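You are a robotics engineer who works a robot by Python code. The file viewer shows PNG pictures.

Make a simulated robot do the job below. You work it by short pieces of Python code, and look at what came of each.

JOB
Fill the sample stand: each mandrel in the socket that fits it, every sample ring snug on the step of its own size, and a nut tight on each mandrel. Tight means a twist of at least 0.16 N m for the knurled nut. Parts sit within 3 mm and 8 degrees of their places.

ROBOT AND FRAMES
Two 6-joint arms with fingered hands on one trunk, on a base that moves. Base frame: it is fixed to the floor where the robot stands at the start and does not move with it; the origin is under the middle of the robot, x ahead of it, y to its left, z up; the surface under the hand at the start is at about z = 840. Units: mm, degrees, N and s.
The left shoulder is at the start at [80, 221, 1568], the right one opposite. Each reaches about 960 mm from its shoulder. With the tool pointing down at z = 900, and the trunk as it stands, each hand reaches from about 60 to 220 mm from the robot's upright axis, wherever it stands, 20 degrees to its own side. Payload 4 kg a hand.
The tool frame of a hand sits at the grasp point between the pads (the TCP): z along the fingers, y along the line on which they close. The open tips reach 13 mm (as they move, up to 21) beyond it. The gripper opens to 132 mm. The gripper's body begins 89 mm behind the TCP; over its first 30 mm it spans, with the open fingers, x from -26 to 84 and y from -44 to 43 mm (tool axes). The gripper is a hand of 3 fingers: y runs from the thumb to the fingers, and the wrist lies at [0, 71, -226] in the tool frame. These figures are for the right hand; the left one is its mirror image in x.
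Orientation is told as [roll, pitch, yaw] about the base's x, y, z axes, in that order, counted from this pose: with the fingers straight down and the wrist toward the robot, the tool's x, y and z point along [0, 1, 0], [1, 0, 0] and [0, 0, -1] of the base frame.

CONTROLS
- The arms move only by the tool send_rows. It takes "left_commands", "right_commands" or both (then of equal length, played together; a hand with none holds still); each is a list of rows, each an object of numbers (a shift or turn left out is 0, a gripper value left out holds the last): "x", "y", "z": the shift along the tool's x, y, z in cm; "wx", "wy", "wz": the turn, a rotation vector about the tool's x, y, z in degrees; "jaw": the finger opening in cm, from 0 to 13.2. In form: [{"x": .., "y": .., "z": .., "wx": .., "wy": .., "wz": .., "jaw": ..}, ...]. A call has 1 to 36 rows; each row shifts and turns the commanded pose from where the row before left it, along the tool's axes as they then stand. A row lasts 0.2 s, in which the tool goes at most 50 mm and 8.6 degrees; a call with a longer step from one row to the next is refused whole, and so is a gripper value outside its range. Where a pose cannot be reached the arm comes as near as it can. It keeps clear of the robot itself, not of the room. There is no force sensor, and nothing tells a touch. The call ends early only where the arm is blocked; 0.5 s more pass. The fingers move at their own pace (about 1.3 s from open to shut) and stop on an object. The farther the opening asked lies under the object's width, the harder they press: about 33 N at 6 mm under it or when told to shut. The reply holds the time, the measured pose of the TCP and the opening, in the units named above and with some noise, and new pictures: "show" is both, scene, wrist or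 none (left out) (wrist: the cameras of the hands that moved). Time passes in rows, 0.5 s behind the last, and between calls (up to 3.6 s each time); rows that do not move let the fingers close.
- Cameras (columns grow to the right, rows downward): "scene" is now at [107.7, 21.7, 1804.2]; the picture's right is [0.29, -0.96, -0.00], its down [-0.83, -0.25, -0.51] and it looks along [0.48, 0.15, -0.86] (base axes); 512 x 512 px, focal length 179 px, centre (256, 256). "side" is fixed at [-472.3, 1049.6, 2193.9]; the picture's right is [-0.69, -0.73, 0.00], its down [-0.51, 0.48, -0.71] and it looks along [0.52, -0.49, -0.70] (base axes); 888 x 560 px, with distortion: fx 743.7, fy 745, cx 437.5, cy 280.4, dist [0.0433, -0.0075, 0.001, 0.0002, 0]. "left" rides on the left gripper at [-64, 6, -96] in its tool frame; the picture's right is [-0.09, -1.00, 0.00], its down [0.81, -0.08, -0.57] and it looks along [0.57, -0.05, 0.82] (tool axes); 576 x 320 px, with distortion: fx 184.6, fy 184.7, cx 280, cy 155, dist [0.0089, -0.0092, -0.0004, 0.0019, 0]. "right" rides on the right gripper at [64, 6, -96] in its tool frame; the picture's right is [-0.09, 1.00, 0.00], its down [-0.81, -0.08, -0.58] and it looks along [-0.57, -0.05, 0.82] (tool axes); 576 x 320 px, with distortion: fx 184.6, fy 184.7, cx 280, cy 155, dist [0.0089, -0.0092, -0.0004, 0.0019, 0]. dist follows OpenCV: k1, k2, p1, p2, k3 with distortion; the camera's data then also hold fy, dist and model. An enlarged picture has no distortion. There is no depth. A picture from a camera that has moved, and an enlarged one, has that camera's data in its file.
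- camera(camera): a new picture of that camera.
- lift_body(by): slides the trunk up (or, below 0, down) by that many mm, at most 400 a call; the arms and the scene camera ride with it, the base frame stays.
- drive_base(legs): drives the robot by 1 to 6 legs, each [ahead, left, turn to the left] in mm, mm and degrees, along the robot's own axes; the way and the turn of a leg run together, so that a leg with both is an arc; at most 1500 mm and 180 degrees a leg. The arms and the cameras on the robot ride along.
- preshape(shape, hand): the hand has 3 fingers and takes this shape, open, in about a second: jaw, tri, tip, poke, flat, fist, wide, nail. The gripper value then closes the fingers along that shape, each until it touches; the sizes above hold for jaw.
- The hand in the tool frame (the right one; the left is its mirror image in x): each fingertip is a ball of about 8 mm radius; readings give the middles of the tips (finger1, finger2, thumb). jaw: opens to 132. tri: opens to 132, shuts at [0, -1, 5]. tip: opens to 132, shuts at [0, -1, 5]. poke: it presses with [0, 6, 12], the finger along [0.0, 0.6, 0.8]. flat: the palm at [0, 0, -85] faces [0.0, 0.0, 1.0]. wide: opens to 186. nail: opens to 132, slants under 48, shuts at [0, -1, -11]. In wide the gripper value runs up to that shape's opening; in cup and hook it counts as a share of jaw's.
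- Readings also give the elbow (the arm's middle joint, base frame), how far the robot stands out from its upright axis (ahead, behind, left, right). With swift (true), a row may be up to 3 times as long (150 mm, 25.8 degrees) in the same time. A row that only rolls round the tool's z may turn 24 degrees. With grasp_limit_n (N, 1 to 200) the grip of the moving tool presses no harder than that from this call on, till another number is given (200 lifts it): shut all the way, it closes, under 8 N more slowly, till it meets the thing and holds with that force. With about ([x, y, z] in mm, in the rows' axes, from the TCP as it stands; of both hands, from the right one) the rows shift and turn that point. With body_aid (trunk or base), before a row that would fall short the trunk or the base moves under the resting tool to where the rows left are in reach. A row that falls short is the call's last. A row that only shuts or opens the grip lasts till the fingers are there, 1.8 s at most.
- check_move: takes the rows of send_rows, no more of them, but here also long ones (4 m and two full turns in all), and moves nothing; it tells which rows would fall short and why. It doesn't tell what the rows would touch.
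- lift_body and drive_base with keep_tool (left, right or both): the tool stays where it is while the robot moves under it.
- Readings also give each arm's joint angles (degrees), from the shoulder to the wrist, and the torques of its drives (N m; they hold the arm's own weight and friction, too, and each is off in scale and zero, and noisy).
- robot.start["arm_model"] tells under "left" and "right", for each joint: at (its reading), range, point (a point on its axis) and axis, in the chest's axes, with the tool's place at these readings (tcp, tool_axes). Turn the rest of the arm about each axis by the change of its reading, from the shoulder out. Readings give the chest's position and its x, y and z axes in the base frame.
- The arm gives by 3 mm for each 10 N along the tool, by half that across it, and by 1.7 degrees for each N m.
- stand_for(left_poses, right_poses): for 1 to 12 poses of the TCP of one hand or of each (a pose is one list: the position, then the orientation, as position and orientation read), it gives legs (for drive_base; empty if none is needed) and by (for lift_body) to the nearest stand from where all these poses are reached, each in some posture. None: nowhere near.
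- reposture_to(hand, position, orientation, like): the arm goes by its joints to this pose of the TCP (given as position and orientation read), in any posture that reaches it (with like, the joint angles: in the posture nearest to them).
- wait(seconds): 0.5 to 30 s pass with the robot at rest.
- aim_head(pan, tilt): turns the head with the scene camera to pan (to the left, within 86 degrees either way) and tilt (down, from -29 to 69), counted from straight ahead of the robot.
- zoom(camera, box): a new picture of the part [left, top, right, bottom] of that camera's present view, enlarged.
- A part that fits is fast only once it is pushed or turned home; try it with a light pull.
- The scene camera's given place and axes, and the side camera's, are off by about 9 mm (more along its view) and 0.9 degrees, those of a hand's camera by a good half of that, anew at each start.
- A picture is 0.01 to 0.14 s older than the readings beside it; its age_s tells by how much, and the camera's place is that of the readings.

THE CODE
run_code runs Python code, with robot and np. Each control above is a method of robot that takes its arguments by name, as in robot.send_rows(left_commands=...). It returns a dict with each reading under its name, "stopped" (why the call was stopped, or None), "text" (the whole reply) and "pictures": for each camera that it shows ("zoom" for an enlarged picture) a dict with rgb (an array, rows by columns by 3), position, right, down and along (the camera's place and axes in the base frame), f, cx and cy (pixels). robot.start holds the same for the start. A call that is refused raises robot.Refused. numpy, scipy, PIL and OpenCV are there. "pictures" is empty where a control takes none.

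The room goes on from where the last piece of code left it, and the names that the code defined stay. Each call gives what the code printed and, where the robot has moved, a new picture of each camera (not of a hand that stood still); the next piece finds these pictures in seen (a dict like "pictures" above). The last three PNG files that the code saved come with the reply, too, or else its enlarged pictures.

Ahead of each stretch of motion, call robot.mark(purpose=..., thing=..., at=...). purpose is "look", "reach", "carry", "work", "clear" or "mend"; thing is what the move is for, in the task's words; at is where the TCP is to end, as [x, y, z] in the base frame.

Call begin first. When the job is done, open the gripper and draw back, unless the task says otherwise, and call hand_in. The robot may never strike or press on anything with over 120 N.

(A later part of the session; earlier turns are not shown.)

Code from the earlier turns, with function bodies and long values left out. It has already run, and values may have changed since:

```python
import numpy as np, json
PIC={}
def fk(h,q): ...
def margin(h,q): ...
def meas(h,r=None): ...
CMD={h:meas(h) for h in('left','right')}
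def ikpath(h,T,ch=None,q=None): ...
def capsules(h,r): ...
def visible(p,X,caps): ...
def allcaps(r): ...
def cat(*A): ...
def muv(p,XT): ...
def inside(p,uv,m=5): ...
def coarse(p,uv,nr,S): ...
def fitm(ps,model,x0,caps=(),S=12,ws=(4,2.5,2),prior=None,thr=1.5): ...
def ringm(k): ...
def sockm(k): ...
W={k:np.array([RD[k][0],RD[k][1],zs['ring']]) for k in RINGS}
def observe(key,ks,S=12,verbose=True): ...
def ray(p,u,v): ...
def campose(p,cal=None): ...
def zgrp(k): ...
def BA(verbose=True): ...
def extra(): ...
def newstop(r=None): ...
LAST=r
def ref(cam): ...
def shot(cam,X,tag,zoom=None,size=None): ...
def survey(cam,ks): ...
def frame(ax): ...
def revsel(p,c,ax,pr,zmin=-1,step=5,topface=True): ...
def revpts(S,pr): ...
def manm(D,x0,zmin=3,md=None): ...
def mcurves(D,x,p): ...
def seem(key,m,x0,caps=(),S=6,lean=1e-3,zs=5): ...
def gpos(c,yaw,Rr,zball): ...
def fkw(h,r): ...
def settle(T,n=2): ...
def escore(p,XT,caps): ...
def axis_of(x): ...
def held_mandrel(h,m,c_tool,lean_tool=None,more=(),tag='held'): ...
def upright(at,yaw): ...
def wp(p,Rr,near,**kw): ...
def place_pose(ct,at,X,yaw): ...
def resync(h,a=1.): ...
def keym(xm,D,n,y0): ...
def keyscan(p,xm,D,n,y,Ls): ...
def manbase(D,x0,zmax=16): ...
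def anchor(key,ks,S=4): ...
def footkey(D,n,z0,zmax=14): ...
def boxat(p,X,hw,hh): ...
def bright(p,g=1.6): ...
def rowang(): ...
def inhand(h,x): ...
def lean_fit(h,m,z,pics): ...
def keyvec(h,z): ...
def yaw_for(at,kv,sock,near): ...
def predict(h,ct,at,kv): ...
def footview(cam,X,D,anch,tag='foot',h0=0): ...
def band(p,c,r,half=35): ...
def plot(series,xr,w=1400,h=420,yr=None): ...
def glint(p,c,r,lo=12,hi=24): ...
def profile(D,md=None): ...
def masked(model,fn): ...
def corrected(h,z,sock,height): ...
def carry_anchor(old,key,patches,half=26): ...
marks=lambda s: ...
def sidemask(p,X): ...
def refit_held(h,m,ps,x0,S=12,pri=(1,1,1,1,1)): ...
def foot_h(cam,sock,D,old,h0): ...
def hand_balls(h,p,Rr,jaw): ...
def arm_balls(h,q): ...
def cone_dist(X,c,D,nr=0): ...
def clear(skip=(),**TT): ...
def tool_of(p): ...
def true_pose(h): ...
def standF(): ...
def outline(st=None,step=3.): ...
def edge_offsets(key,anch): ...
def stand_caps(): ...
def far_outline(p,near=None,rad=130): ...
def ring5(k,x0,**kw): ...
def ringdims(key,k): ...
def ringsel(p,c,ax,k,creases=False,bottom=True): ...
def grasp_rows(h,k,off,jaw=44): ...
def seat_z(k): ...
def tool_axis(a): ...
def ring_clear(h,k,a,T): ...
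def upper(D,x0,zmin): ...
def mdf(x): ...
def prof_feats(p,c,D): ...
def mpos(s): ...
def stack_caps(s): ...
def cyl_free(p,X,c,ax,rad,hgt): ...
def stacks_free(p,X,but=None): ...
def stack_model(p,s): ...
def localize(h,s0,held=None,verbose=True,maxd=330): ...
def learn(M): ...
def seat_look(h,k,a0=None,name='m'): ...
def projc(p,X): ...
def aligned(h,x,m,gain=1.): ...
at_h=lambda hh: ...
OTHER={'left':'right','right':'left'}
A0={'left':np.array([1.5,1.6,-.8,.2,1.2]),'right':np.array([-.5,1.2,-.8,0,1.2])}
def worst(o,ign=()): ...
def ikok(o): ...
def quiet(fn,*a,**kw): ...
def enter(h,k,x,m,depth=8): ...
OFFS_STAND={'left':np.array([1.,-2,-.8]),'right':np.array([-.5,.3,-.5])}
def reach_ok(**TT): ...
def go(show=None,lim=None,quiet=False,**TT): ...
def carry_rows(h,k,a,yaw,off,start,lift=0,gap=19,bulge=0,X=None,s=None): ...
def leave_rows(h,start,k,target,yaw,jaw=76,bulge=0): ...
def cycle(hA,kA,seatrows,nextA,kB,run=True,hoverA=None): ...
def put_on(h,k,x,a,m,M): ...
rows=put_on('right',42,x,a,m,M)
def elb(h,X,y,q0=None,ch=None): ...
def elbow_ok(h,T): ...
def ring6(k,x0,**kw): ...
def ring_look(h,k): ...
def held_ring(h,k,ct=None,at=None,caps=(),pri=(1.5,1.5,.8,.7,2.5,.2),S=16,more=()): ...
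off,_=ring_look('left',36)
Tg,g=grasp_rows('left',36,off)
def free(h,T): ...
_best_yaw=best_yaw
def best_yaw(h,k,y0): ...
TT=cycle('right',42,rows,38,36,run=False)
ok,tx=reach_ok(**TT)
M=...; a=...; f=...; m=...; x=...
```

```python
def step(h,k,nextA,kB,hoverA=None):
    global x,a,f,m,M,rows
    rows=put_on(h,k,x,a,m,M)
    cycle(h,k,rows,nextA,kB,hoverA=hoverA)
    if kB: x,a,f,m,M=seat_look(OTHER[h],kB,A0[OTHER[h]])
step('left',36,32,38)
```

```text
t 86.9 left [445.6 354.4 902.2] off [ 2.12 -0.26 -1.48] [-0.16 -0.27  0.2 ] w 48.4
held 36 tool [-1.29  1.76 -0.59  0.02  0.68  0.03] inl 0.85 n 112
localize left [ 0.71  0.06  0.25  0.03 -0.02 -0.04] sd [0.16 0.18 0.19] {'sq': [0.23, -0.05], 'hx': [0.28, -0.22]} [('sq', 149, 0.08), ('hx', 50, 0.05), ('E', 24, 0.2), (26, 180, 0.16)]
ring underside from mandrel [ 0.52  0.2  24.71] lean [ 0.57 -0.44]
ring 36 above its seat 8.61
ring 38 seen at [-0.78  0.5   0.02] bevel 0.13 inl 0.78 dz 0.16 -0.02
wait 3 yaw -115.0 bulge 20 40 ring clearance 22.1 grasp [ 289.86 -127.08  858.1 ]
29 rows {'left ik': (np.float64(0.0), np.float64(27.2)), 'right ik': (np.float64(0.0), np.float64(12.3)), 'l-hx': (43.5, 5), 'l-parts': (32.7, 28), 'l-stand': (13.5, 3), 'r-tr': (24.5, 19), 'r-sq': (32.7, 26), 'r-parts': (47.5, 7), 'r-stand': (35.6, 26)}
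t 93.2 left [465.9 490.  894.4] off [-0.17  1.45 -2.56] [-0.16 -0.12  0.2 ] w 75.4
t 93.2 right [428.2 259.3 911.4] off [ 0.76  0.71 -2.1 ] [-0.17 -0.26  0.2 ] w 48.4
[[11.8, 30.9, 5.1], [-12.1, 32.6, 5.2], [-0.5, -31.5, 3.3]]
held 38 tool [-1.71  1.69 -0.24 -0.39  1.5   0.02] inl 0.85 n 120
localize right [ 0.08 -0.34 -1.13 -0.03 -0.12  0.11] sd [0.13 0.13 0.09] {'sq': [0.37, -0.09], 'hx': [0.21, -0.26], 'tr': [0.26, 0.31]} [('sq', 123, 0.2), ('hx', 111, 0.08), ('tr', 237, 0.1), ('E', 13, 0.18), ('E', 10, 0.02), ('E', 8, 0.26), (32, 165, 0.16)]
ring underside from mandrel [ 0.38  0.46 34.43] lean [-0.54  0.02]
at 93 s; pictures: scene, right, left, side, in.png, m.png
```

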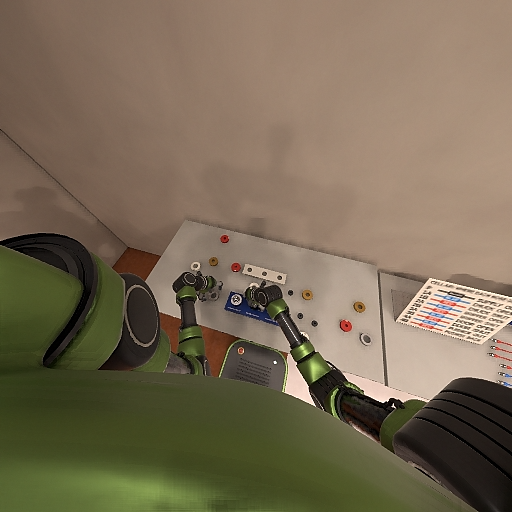

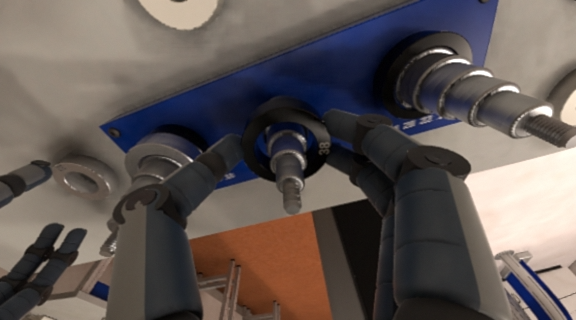

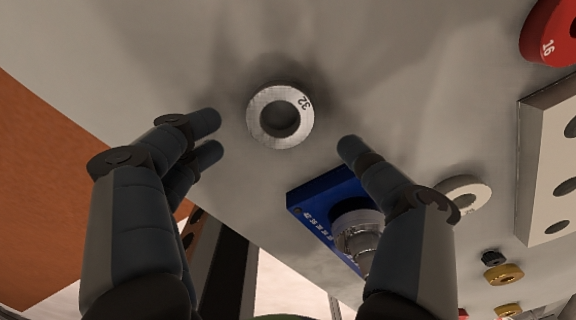

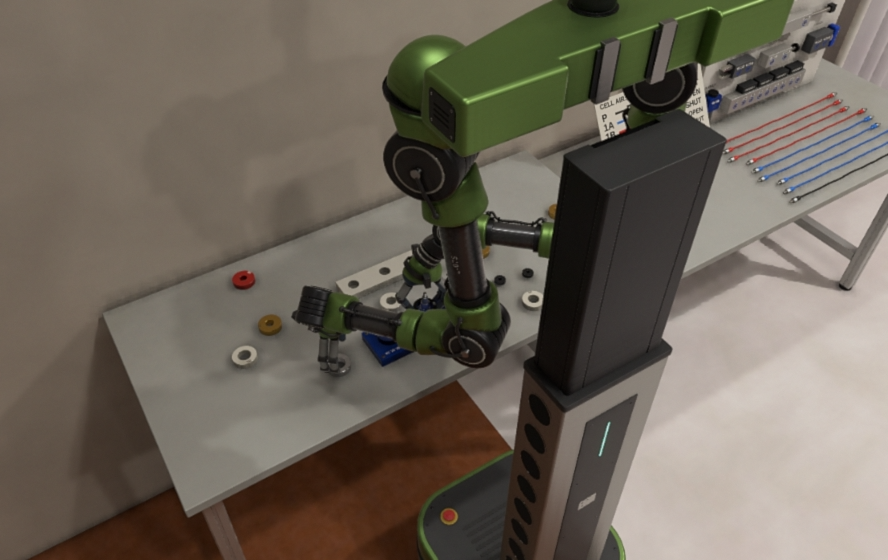

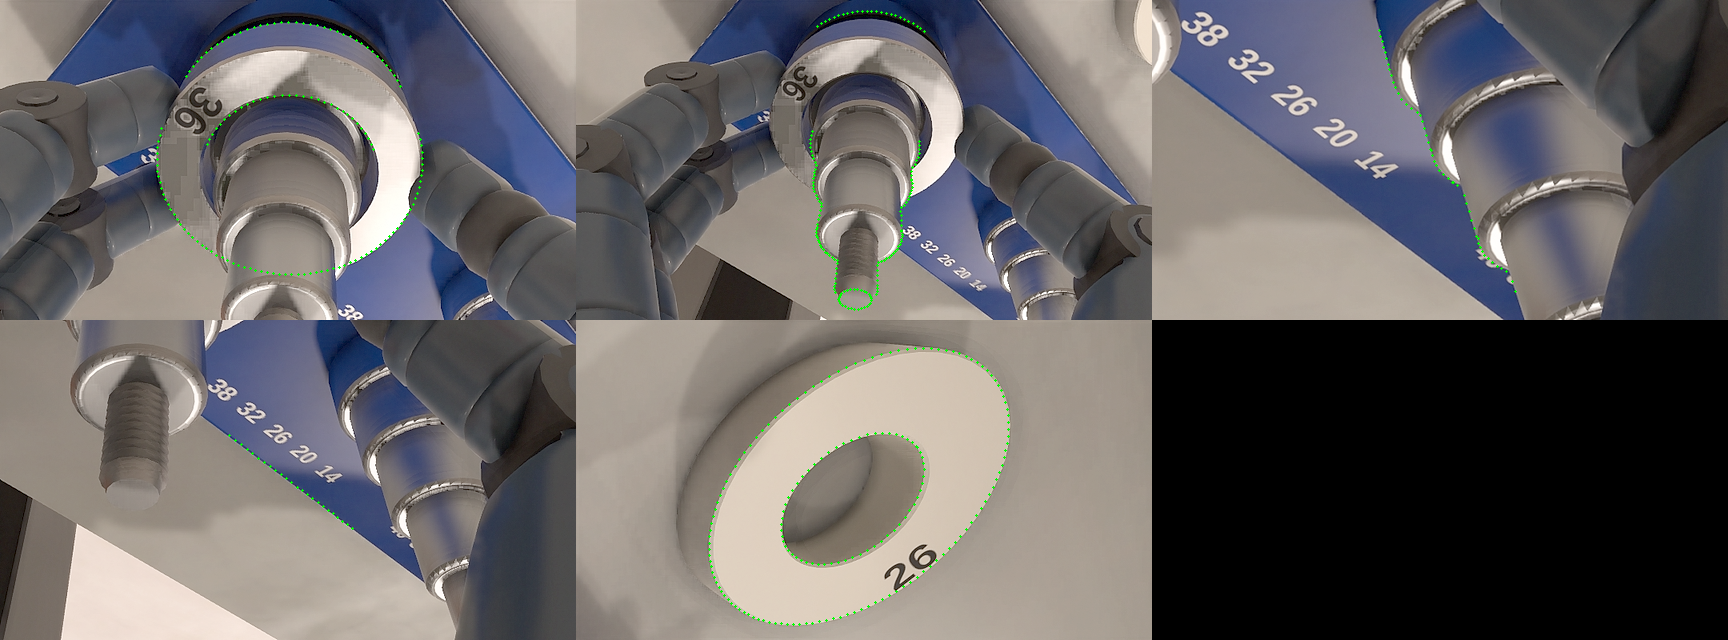

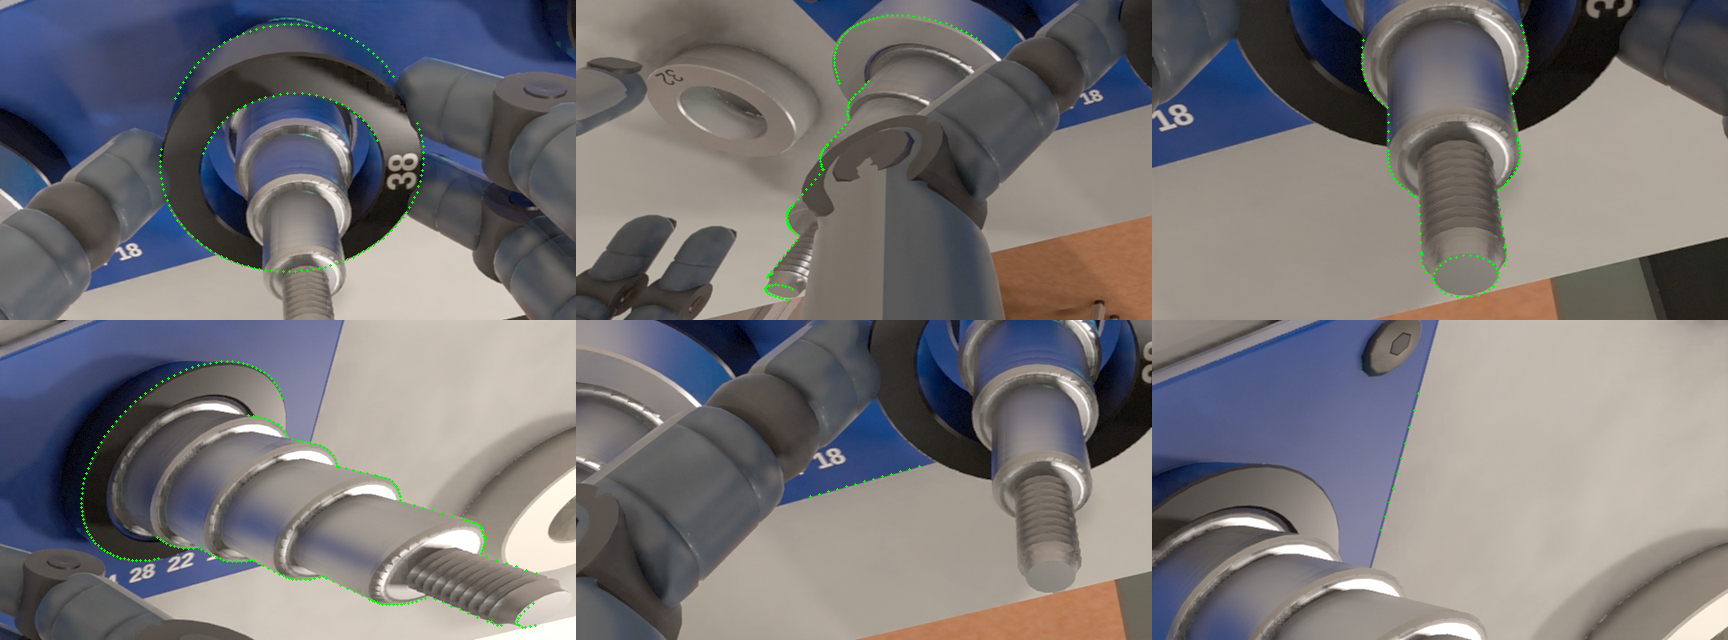

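```python
step('right',38,34,32)
```

```text
t 95.2 right [427.3 258.7 887.7] off [0.1  0.58 0.16] [-0.24 -0.44  0.3 ] w 48.4
held 38 tool [-1.83  1.64 -0.13 -0.4   1.79  0.01] inl 0.86 n 113
localize right [ 1.05 -0.82  1.   -0.06 -0.1   0.01] sd [0.13 0.13 0.07] {'sq': [0.24, -0.11], 'hx': [0.22, -0.28], 'tr': [0.19, 0.3]} [('sq', 162, 0.23), ('hx', 175, 0.07), ('tr', 157, 0.1), ('E', 20, 0.1), ('E', 9, 0.02), ('E', 8, 0.03), (32, 141, 0.17)]
ring underside from mandrel [-0.23 -0.18  8.95] lean [-0.21 -0.12]
ring 38 above its seat 8.45
ring 32 seen at [-1.    0.09  0.28] bevel 0.05 inl 0.88 dz -0.19 -0.28
wait 3 yaw 120.0 bulge 0 20 ring clearance 23.6 grasp [466.47 488.43 857.13]
26 rows {'left ik': (np.float64(0.0), np.float64(24.2)), 'right ik': (np.float64(0.0), np.float64(22.6)), 'r-tr': (15.3, 6), 'r-sq': (14.2, 6), 'r-parts': (33.6, 24), 'r-stand': (-2.4, 3), 'l-tr': (54.2, 25), 'l-sq': (25.1, 18), 'l-stand': (39.1, 6)}
t 101.3 right [ 326.8 -303.3  896.4] off [ 1.71 -1.23 -1.9 ] [ 0.15 -0.38  0.2 ] w 74.8
t 101.3 left [427.9 256.2 927.7] off [ 1.61 -1.18 -2.79] [ 0.13 -0.21  0.3 ] w 48.6
[[-12.1, 31.9, 4.7], [12.3, 32.8, 5.0], [0.1, -31.8, 3.2]]
held 32 tool [ 1.07  1.22 -0.77  0.01  1.26  0.04] inl 0.82 n 124
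localize left [ 0.29 -0.44  0.2  -0.05 -0.03 -0.01] sd [0.15 0.15 0.19] {'sq': [0.45, -0.06], 'hx': [0.13, -0.36], 'tr': [0.43, 0.27]} [('sq', 103, 0.05), ('hx', 127, 0.12), ('tr', 80, 0.07), ('E', 28, 0.11), ('E', 26, 0.15)]
ring underside from mandrel [ 0.39 -0.81 50.38] lean [-0.16 -0.09]
at 101 s; pictures: scene, right, left, side, in.png, m.png
```

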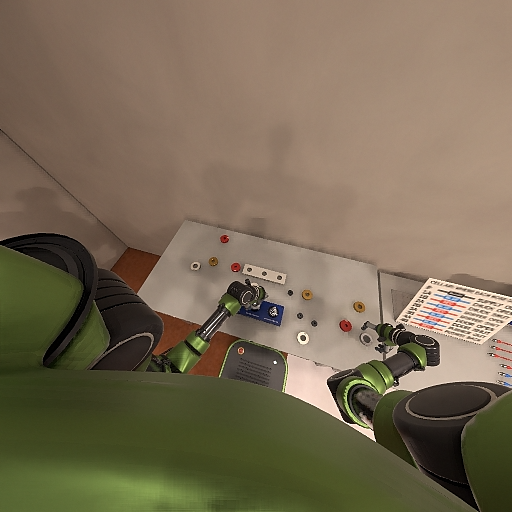

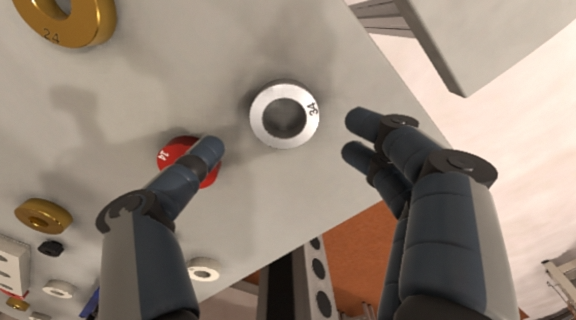

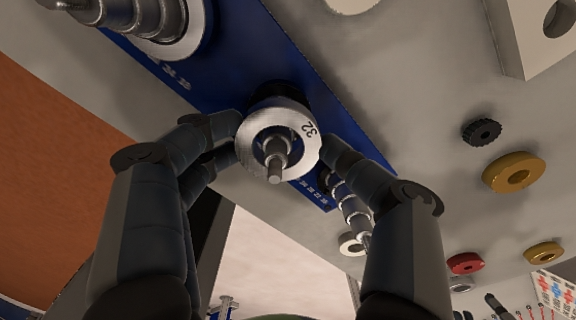

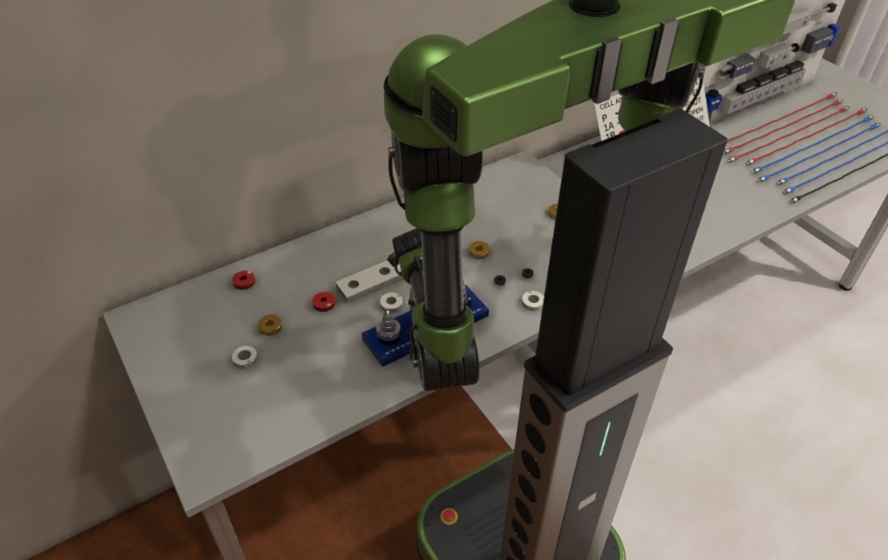

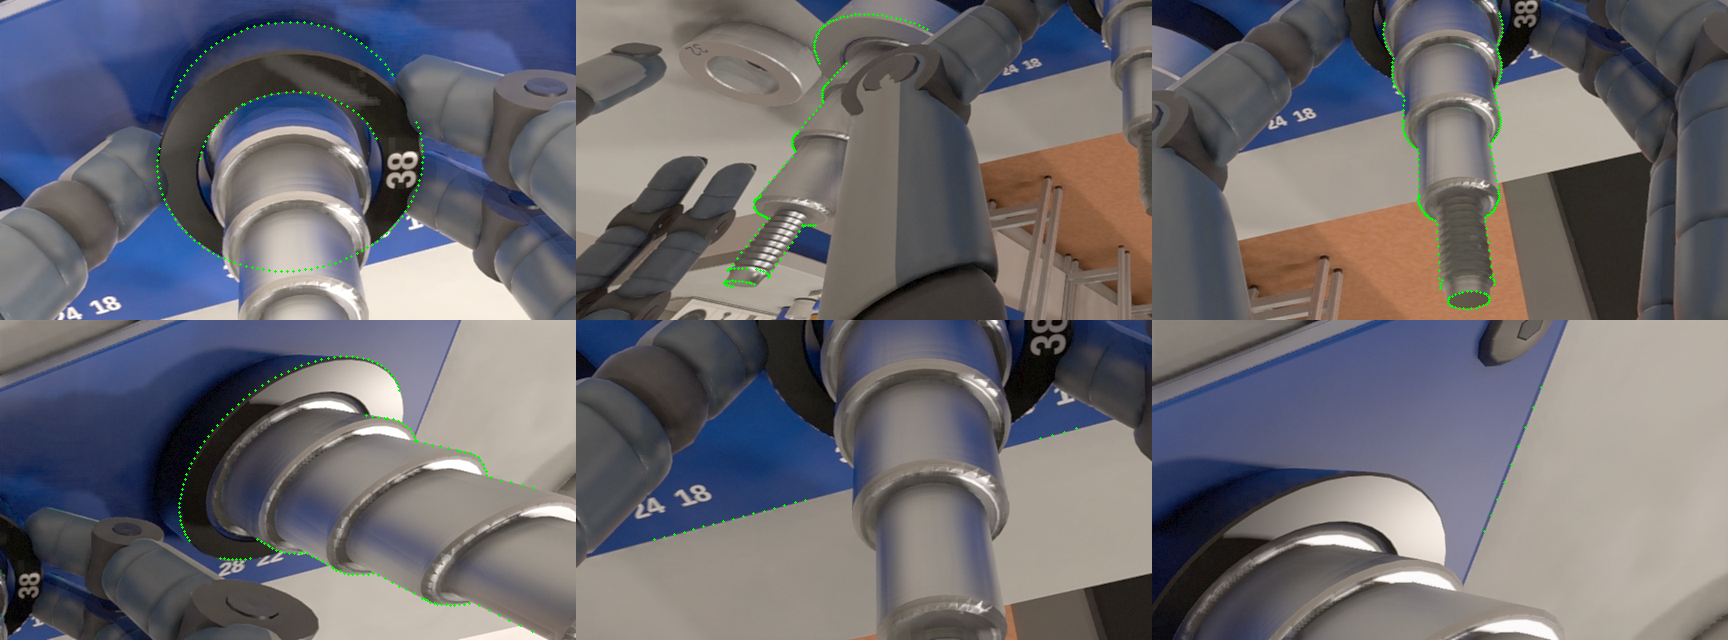

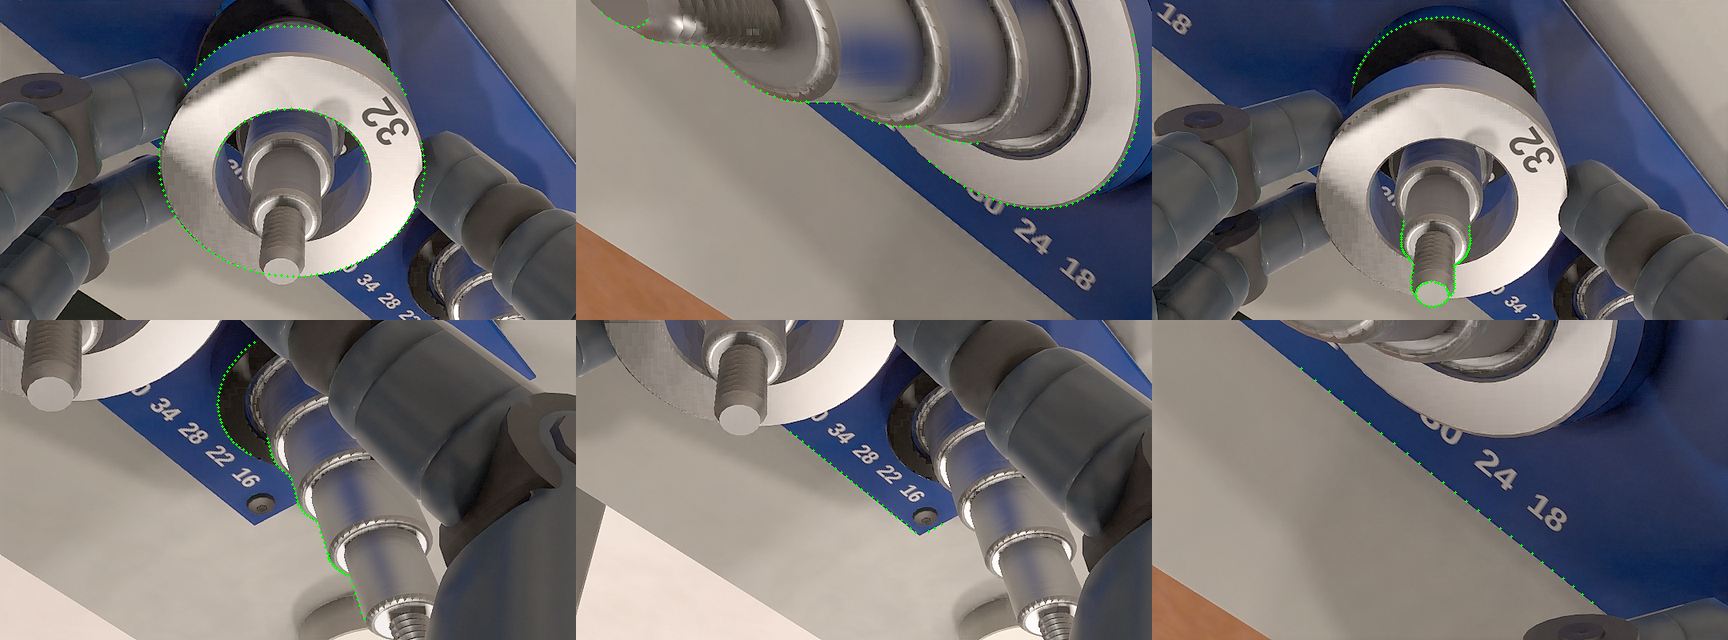

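```python
import inspect
step('left',32,30,34)
```

```text
t 103.3 left [426.3 257.5 901.9] off [ 0.36 -0.72 -2.31] [ 0.3  -0.32  0.3 ] w 48.6
held 32 tool [ 1.13  1.11 -0.72 -0.04  0.83  0.01] inl 0.83 n 114
localize left [ 0.82 -0.44  0.35 -0.04 -0.06 -0.03] sd [0.16 0.15 0.18] {'sq': [0.37, -0.08], 'hx': [0.15, -0.39], 'tr': [0.4, 0.31]} [('sq', 86, 0.05), ('hx', 170, 0.11), ('tr', 67, 0.09), ('E', 25, 0.11), ('E', 21, 0.2)]
ring underside from mandrel [-0.04  0.25 24.66] lean [ 0.18 -0.49]
ring 32 above its seat 8.56
ring 34 seen at [ 0.4  -0.07  1.05] bevel 0.44 inl 1.0 dz -0.44 -1.05
wait 3 yaw -120.0 bulge 0 0 ring clearance 22.8 grasp [ 323.72 -302.12  856.25]
29 rows {'left ik': (np.float64(0.0), np.float64(26.0)), 'right ik': (np.float64(0.0), np.float64(23.2)), 'l-tr': (37.8, 5), 'l-sq': (16.0, 11), 'l-parts': (33.0, 28), 'l-stand': (14.3, 3), 'r-hx': (40.7, 28), 'r-parts': (27.5, 7), 'r-stand': (51.8, 28)}
t 110.1 left [632.6 634.  895.3] off [-0.42  0.94 -2.03] [ 0.24 -0.33  0.3 ] w 75.1
t 110.1 right [408.2 160.4 929.2] off [-0.15 -0.18 -0.5 ] [-0.14 -0.36  0.01] w 48.9
[[12.0, 33.1, 4.8], [-12.0, 32.4, 5.0], [0.4, -31.1, 3.1]]
held 34 tool [ 0.32  2.51 -1.1  -0.05  1.77  0.03] inl 0.8 n 132
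localize right [ 0.51 -0.4  -0.38  0.03 -0.05 -0.04] sd [0.13 0.13 0.11] {'sq': [0.41, -0.15], 'hx': [0.31, -0.26], 'tr': [0.25, 0.33]} [('sq', 227, 0.21), ('hx', 64, 0.09), ('tr', 129, 0.17), ('E', 20, 0.23), ('E', 11, 0.25), (26, 180, 0.18), (28, 184, 0.19)]
ring underside from mandrel [ 0.41 -1.49 51.82] lean [-0.37 -0.4 ]
at 110 s; pictures: scene, right, left, side, in.png, m.png
```

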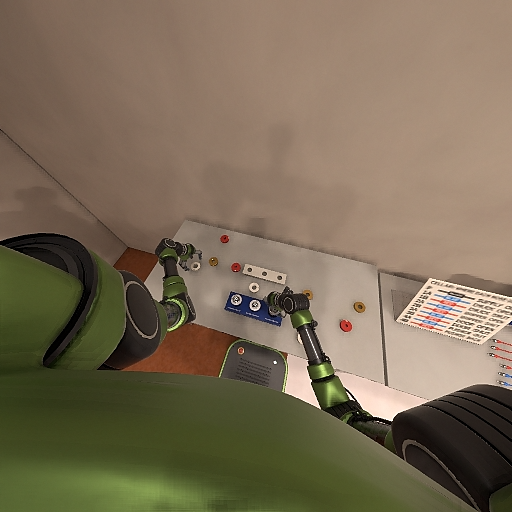

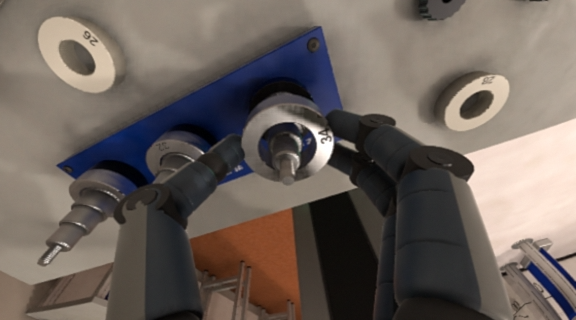

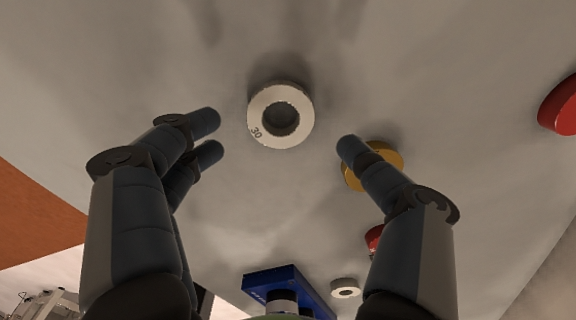

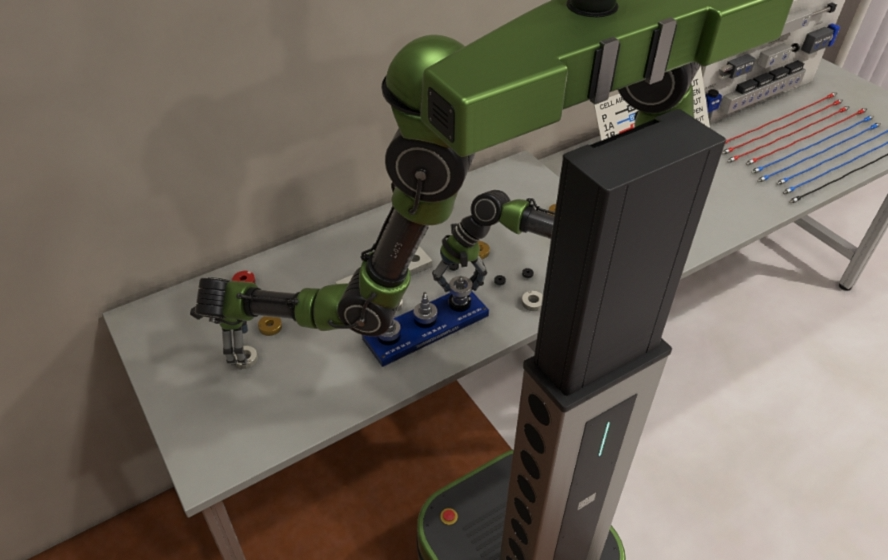

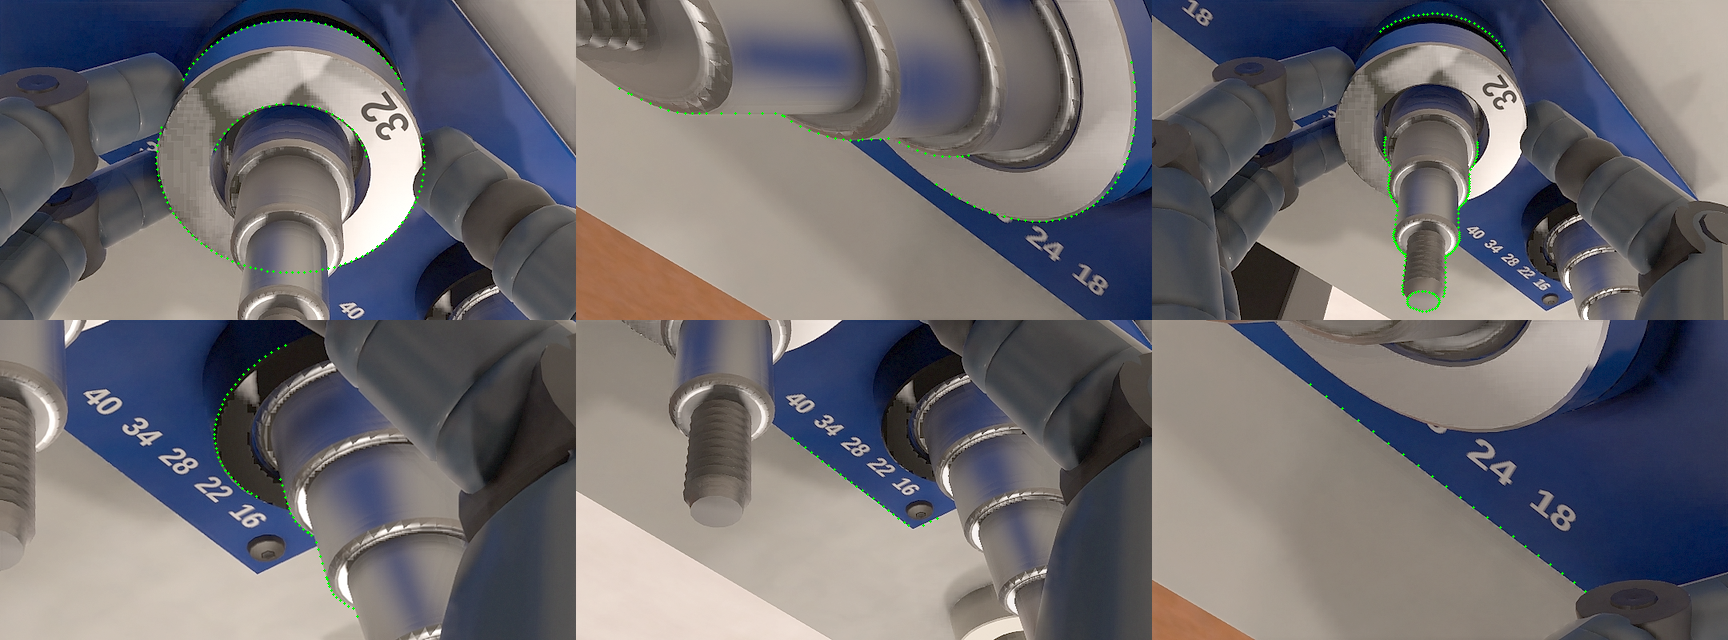

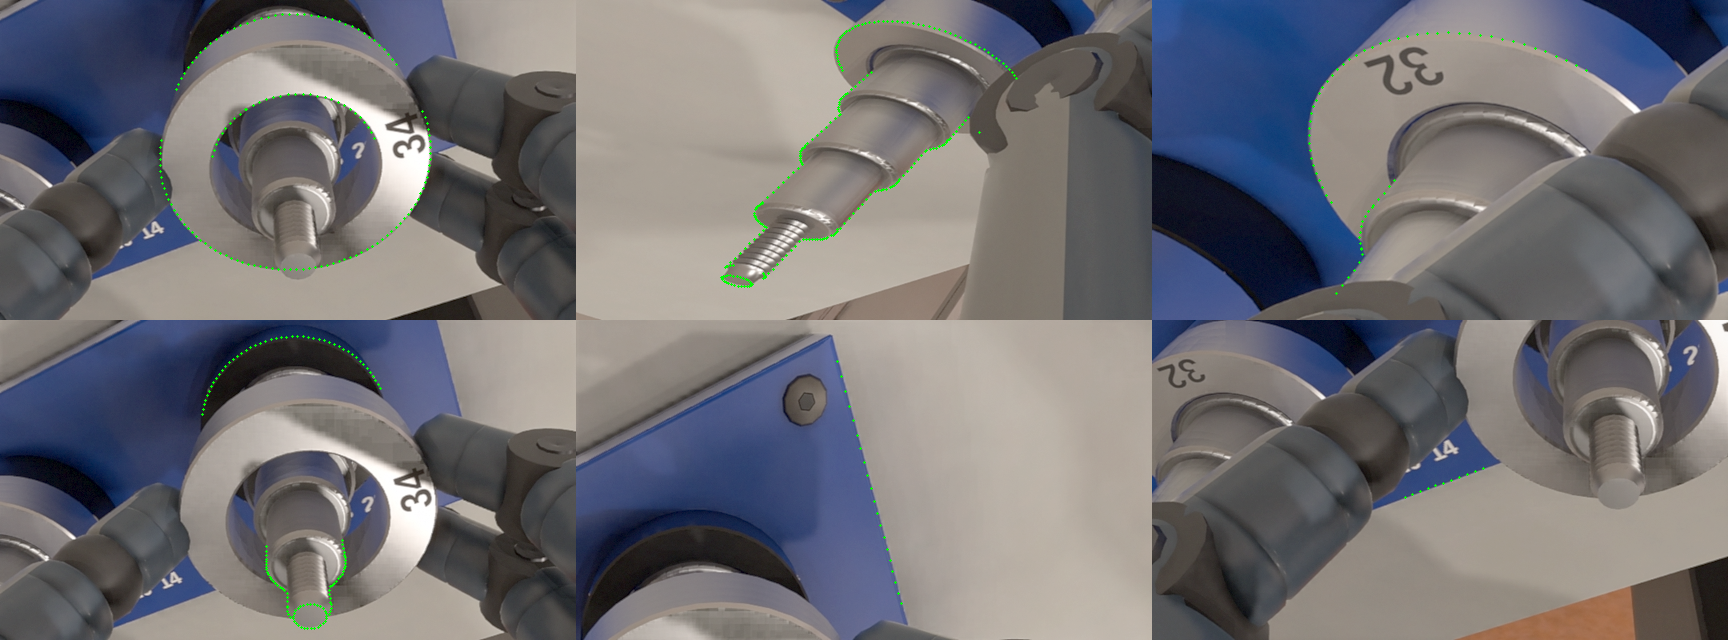

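```python
step('right',34,28,30)
```

```text
t 112.1 right [407.5 163.1 901.3] off [-0.53  0.94 -0.66] [-0.35 -0.37  0.01] w 48.7
held 34 tool [ 0.39  2.21 -1.18 -0.09  1.73  0.01] inl 0.87 n 117
localize right [ 0.3   0.82 -0.61 -0.03 -0.03  0.01] sd [0.12 0.13 0.09] {'sq': [0.41, -0.09], 'hx': [0.25, -0.22], 'tr': [0.23, 0.2]} [('sq', 258, 0.21), ('hx', 79, 0.23), ('tr', 153, 0.09), ('E', 20, 0.1), ('E', 18, 0.24), (26, 153, 0.31), (28, 184, 0.17)]
ring underside from mandrel [ 0.53 -0.19 24.03] lean [0.03 0.25]
ring 34 above its seat 7.93
ring 30 seen at [ 0.5   0.76 -0.64] bevel 0.27 inl 0.84 dz -0.09 0.64
wait 3 yaw 120.0 bulge 0 0 ring clearance 24.1 grasp [634.47 632.83 856.51]
26 rows {'left ik': (np.float64(0.0), np.float64(25.5)), 'right ik': (np.float64(0.0), np.float64(25.1)), 'r-hx': (17.7, 5), 'r-parts': (31.7, 16), 'r-stand': (12.3, 3), 'l-hx': (58.6, 23), 'l-parts': (28.9, 6)}
t 118.3 right [298.1   7.9 894.2] off [-0.28  0.25 -2.25] [-0.12 -0.69 -0.1 ] w 74.9
t 118.3 left [445.4 355.5 945.4] off [ 0.85 -0.64 -1.73] [ 0.35 -0.36  0.39] w 48.3
[[-12.1, 33.0, 5.7], [12.5, 32.7, 5.1], [-0.5, -31.4, 3.0]]
held 30 tool [-0.38  1.82 -0.55  0.2   1.15 -0.01] inl 0.92 n 138
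localize left [ 0.64 -0.45 -0.28  0.05 -0.09 -0.03] sd [0.17 0.18 0.23] {'sq': [0.44, 0.09], 'hx': [0.35, -0.58]} [('sq', 87, 0.1), ('hx', 89, 0.18), ('E', 25, 0.16), (26, 179, 0.31)]
ring underside from mandrel [ 0.04  0.85 67.1 ] lean [-0.42 -0.57]
at 118 s; pictures: scene, right, left, side, in.png, m.png
```

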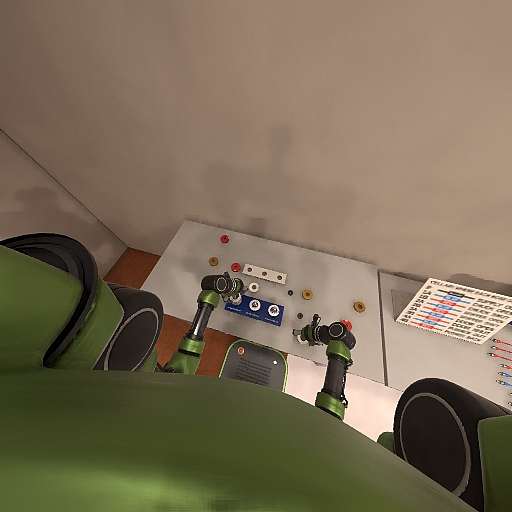

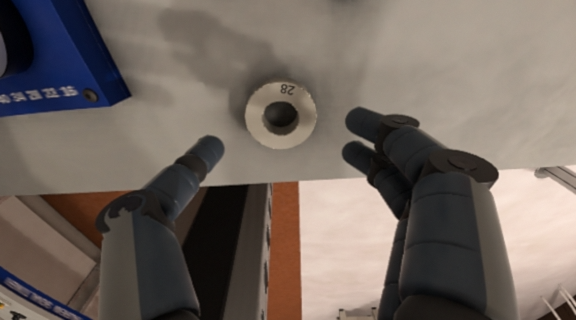

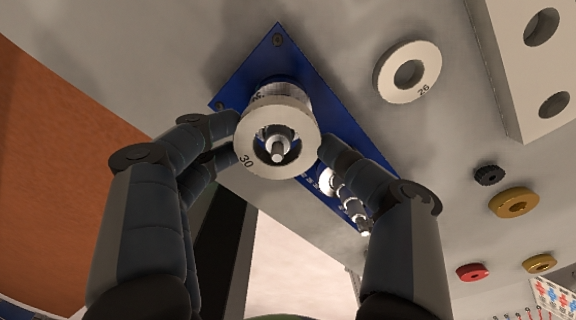

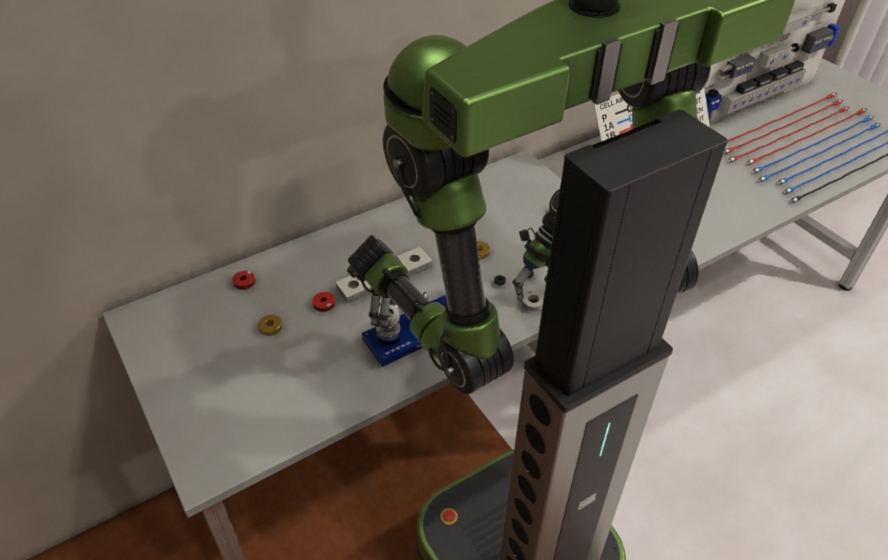

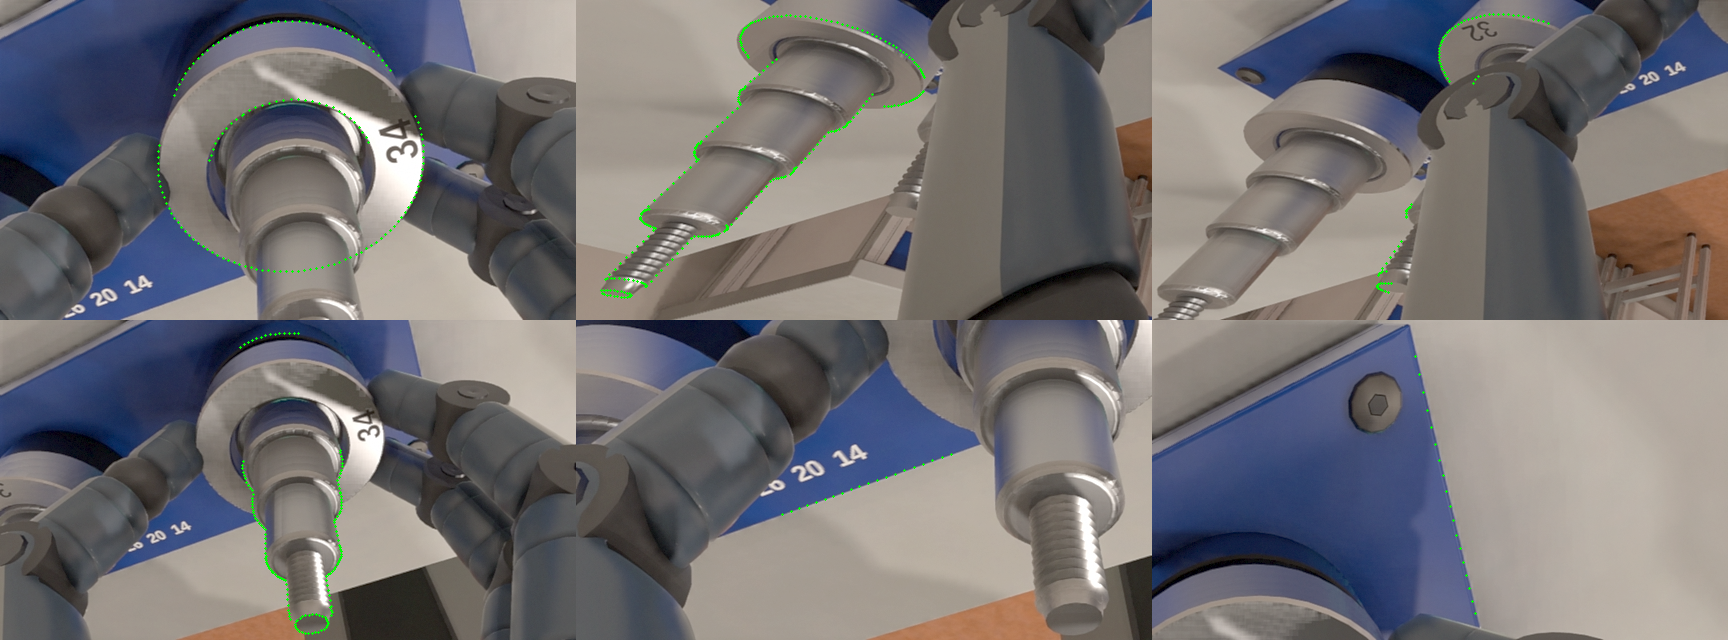

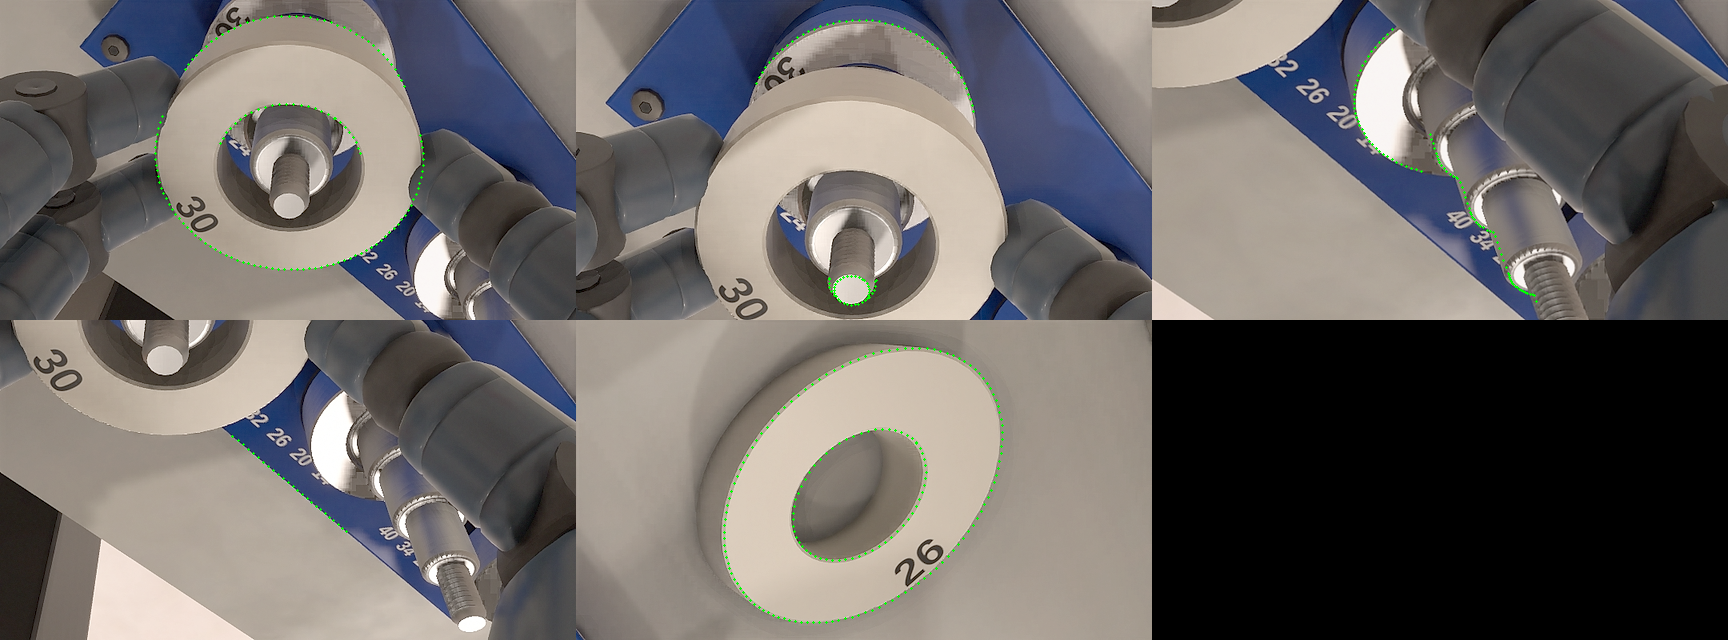

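```python
rows=put_on('left',30,x,a,m,M)
TT=cycle('left',30,rows,26,28,run=False)
print(W[26],W[28])
```

```text
t 120.3 left [444.4 356.2 917.7] off [-0.21  0.77 -2.44] [ 0.4  -0.28  0.41] w 48.3
held 30 tool [-0.4   1.86 -0.5   0.19  1.36  0.  ] inl 0.82 n 114
localize left [-0.62  0.64  0.49  0.12 -0.06 -0.03] sd [0.17 0.18 0.2 ] {'sq': [0.44, 0.17], 'hx': [0.34, -0.69]} [('sq', 123, 0.12), ('hx', 56, 0.23), ('E', 25, 0.05), (26, 180, 0.17)]
ring underside from mandrel [ 0.24 -0.1  40.02] lean [-0.06  0.22]
ring 30 above its seat 7.92
ring 28 seen at [-0.62 -1.19 -0.31] bevel -0.14 inl 0.96 dz 0.02 0.31
wait 3 yaw -100.0 bulge 0 0 ring clearance 21.4 grasp [300.15   8.97 856.76]
24 rows {'left ik': (np.float64(0.0), np.float64(29.4)), 'right ik': (np.float64(0.0), np.float64(24.2)), 'l-hx': (37.4, 6), 'l-parts': (32.9, 23), 'l-stand': (31.0, 3), 'r-hx': (40.0, 21), 'r-parts': (48.2, 6)}
[535.68 272.91 854.81] [300.34   8.83 854.81]
at 120 s; pictures: scene, left, side, in.png
```

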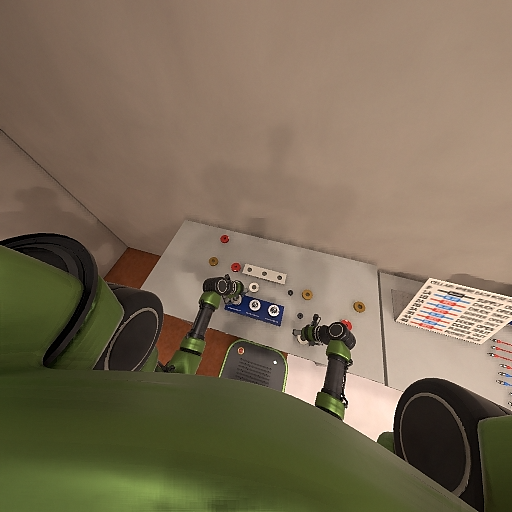

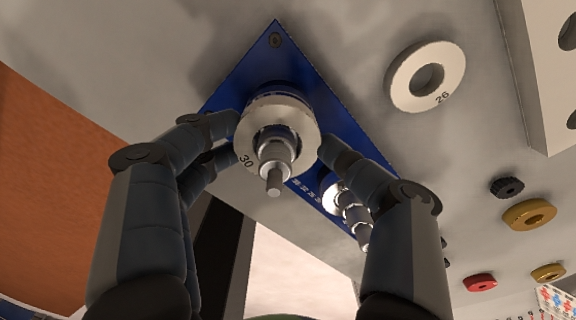

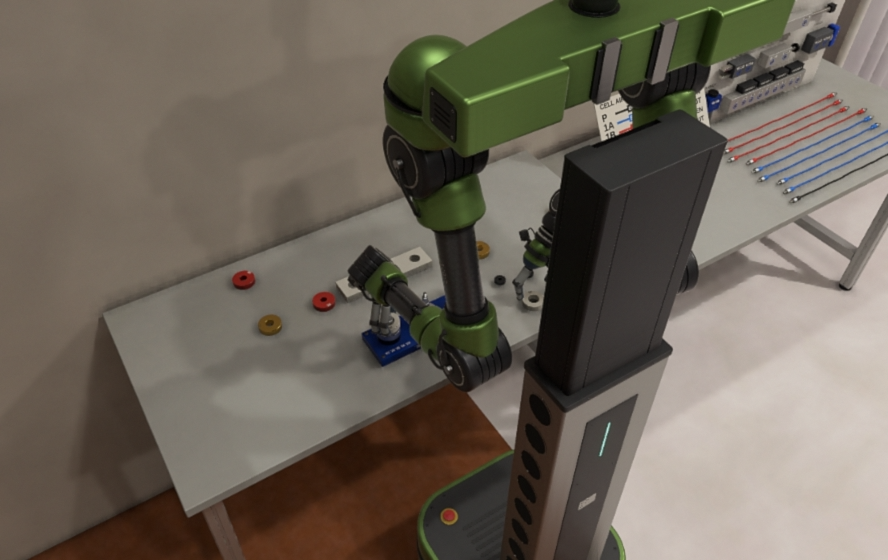

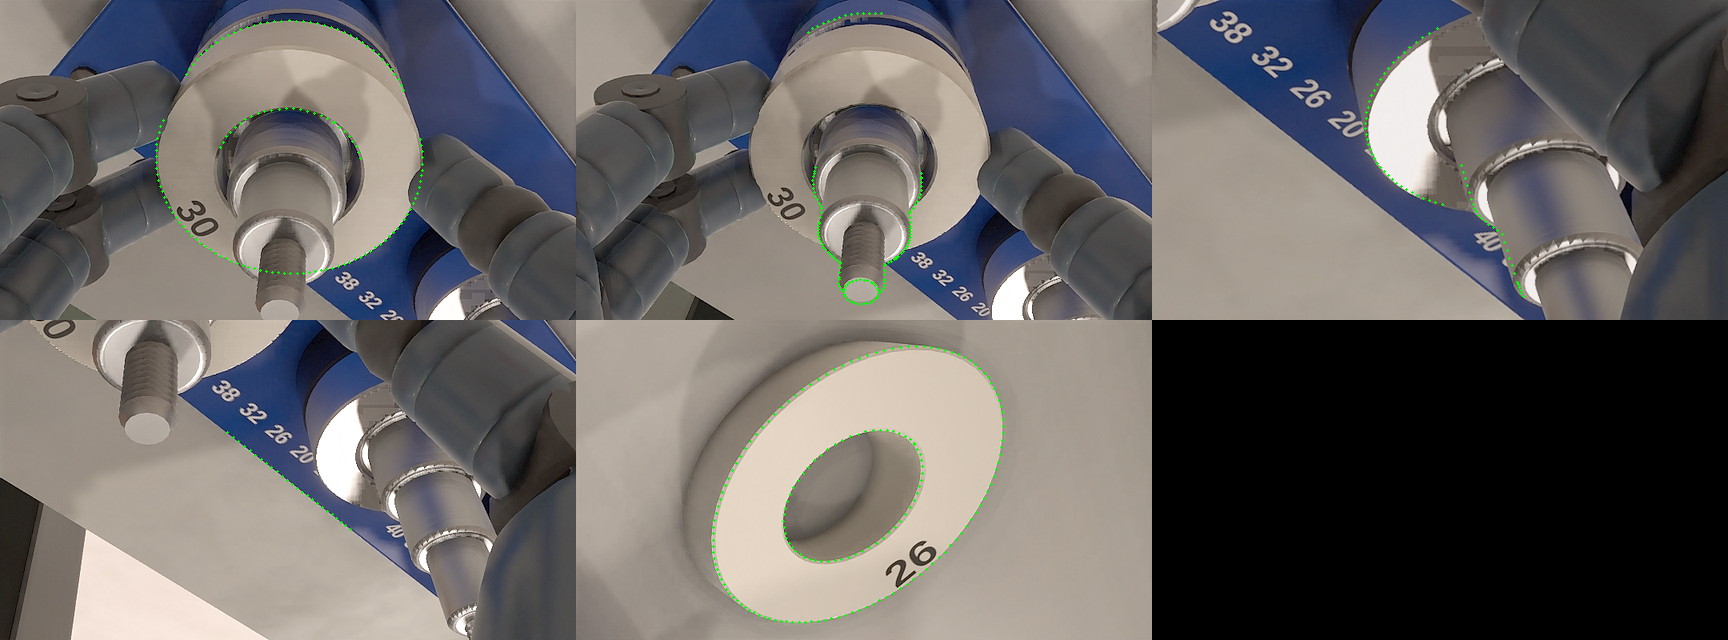

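```python
cycle('left',30,rows,26,28)
x,a,f,m,M=seat_look('right',28,A0['right'])
```

```text
ring 28 seen at [-0.62 -1.19 -0.29] bevel -0.14 inl 0.97 dz 0.02 0.29
wait 3 yaw -100.0 bulge 0 0 ring clearance 21.4 grasp [300.15   8.97 856.76]
24 rows {'left ik': (np.float64(0.0), np.float64(29.4)), 'right ik': (np.float64(0.0), np.float64(24.2)), 'l-hx': (37.4, 6), 'l-parts': (32.9, 23), 'l-stand': (31.0, 3), 'r-hx': (40.0, 21), 'r-parts': (48.2, 6)}
t 125.1 left [538.2 272.9 893.5] off [ 2.13  0.61 -3.21] [ 0.02 -0.1   0.4 ] w 73.4
t 125.1 right [408.5 162.1 943.4] off [ 0.42  0.49 -1.79] [ 0.17 -0.32  0.  ] w 48.4
[[11.8, 31.8, 4.2], [-11.4, 33.3, 5.1], [0.0, -31.0, 3.0]]
held 28 tool [-0.53  2.01 -1.   -0.17  1.24 -0.02] inl 0.83 n 126
localize right [ 0.87  0.2   0.13 -0.11  0.06 -0.07] sd [0.17 0.14 0.16] {'sq': [0.34, 0.07], 'hx': [0.17, -0.61], 'tr': [0.5, 0.34]} [('sq', 106, 0.08), ('hx', 235, 0.13), ('tr', 92, 0.07), ('E', 16, 0.04), ('E', 9, 0.05)]
ring underside from mandrel [ 0.09 -0.2  65.75] lean [-0.31  0.06]
at 125 s; pictures: scene, right, left, side, m.png
```

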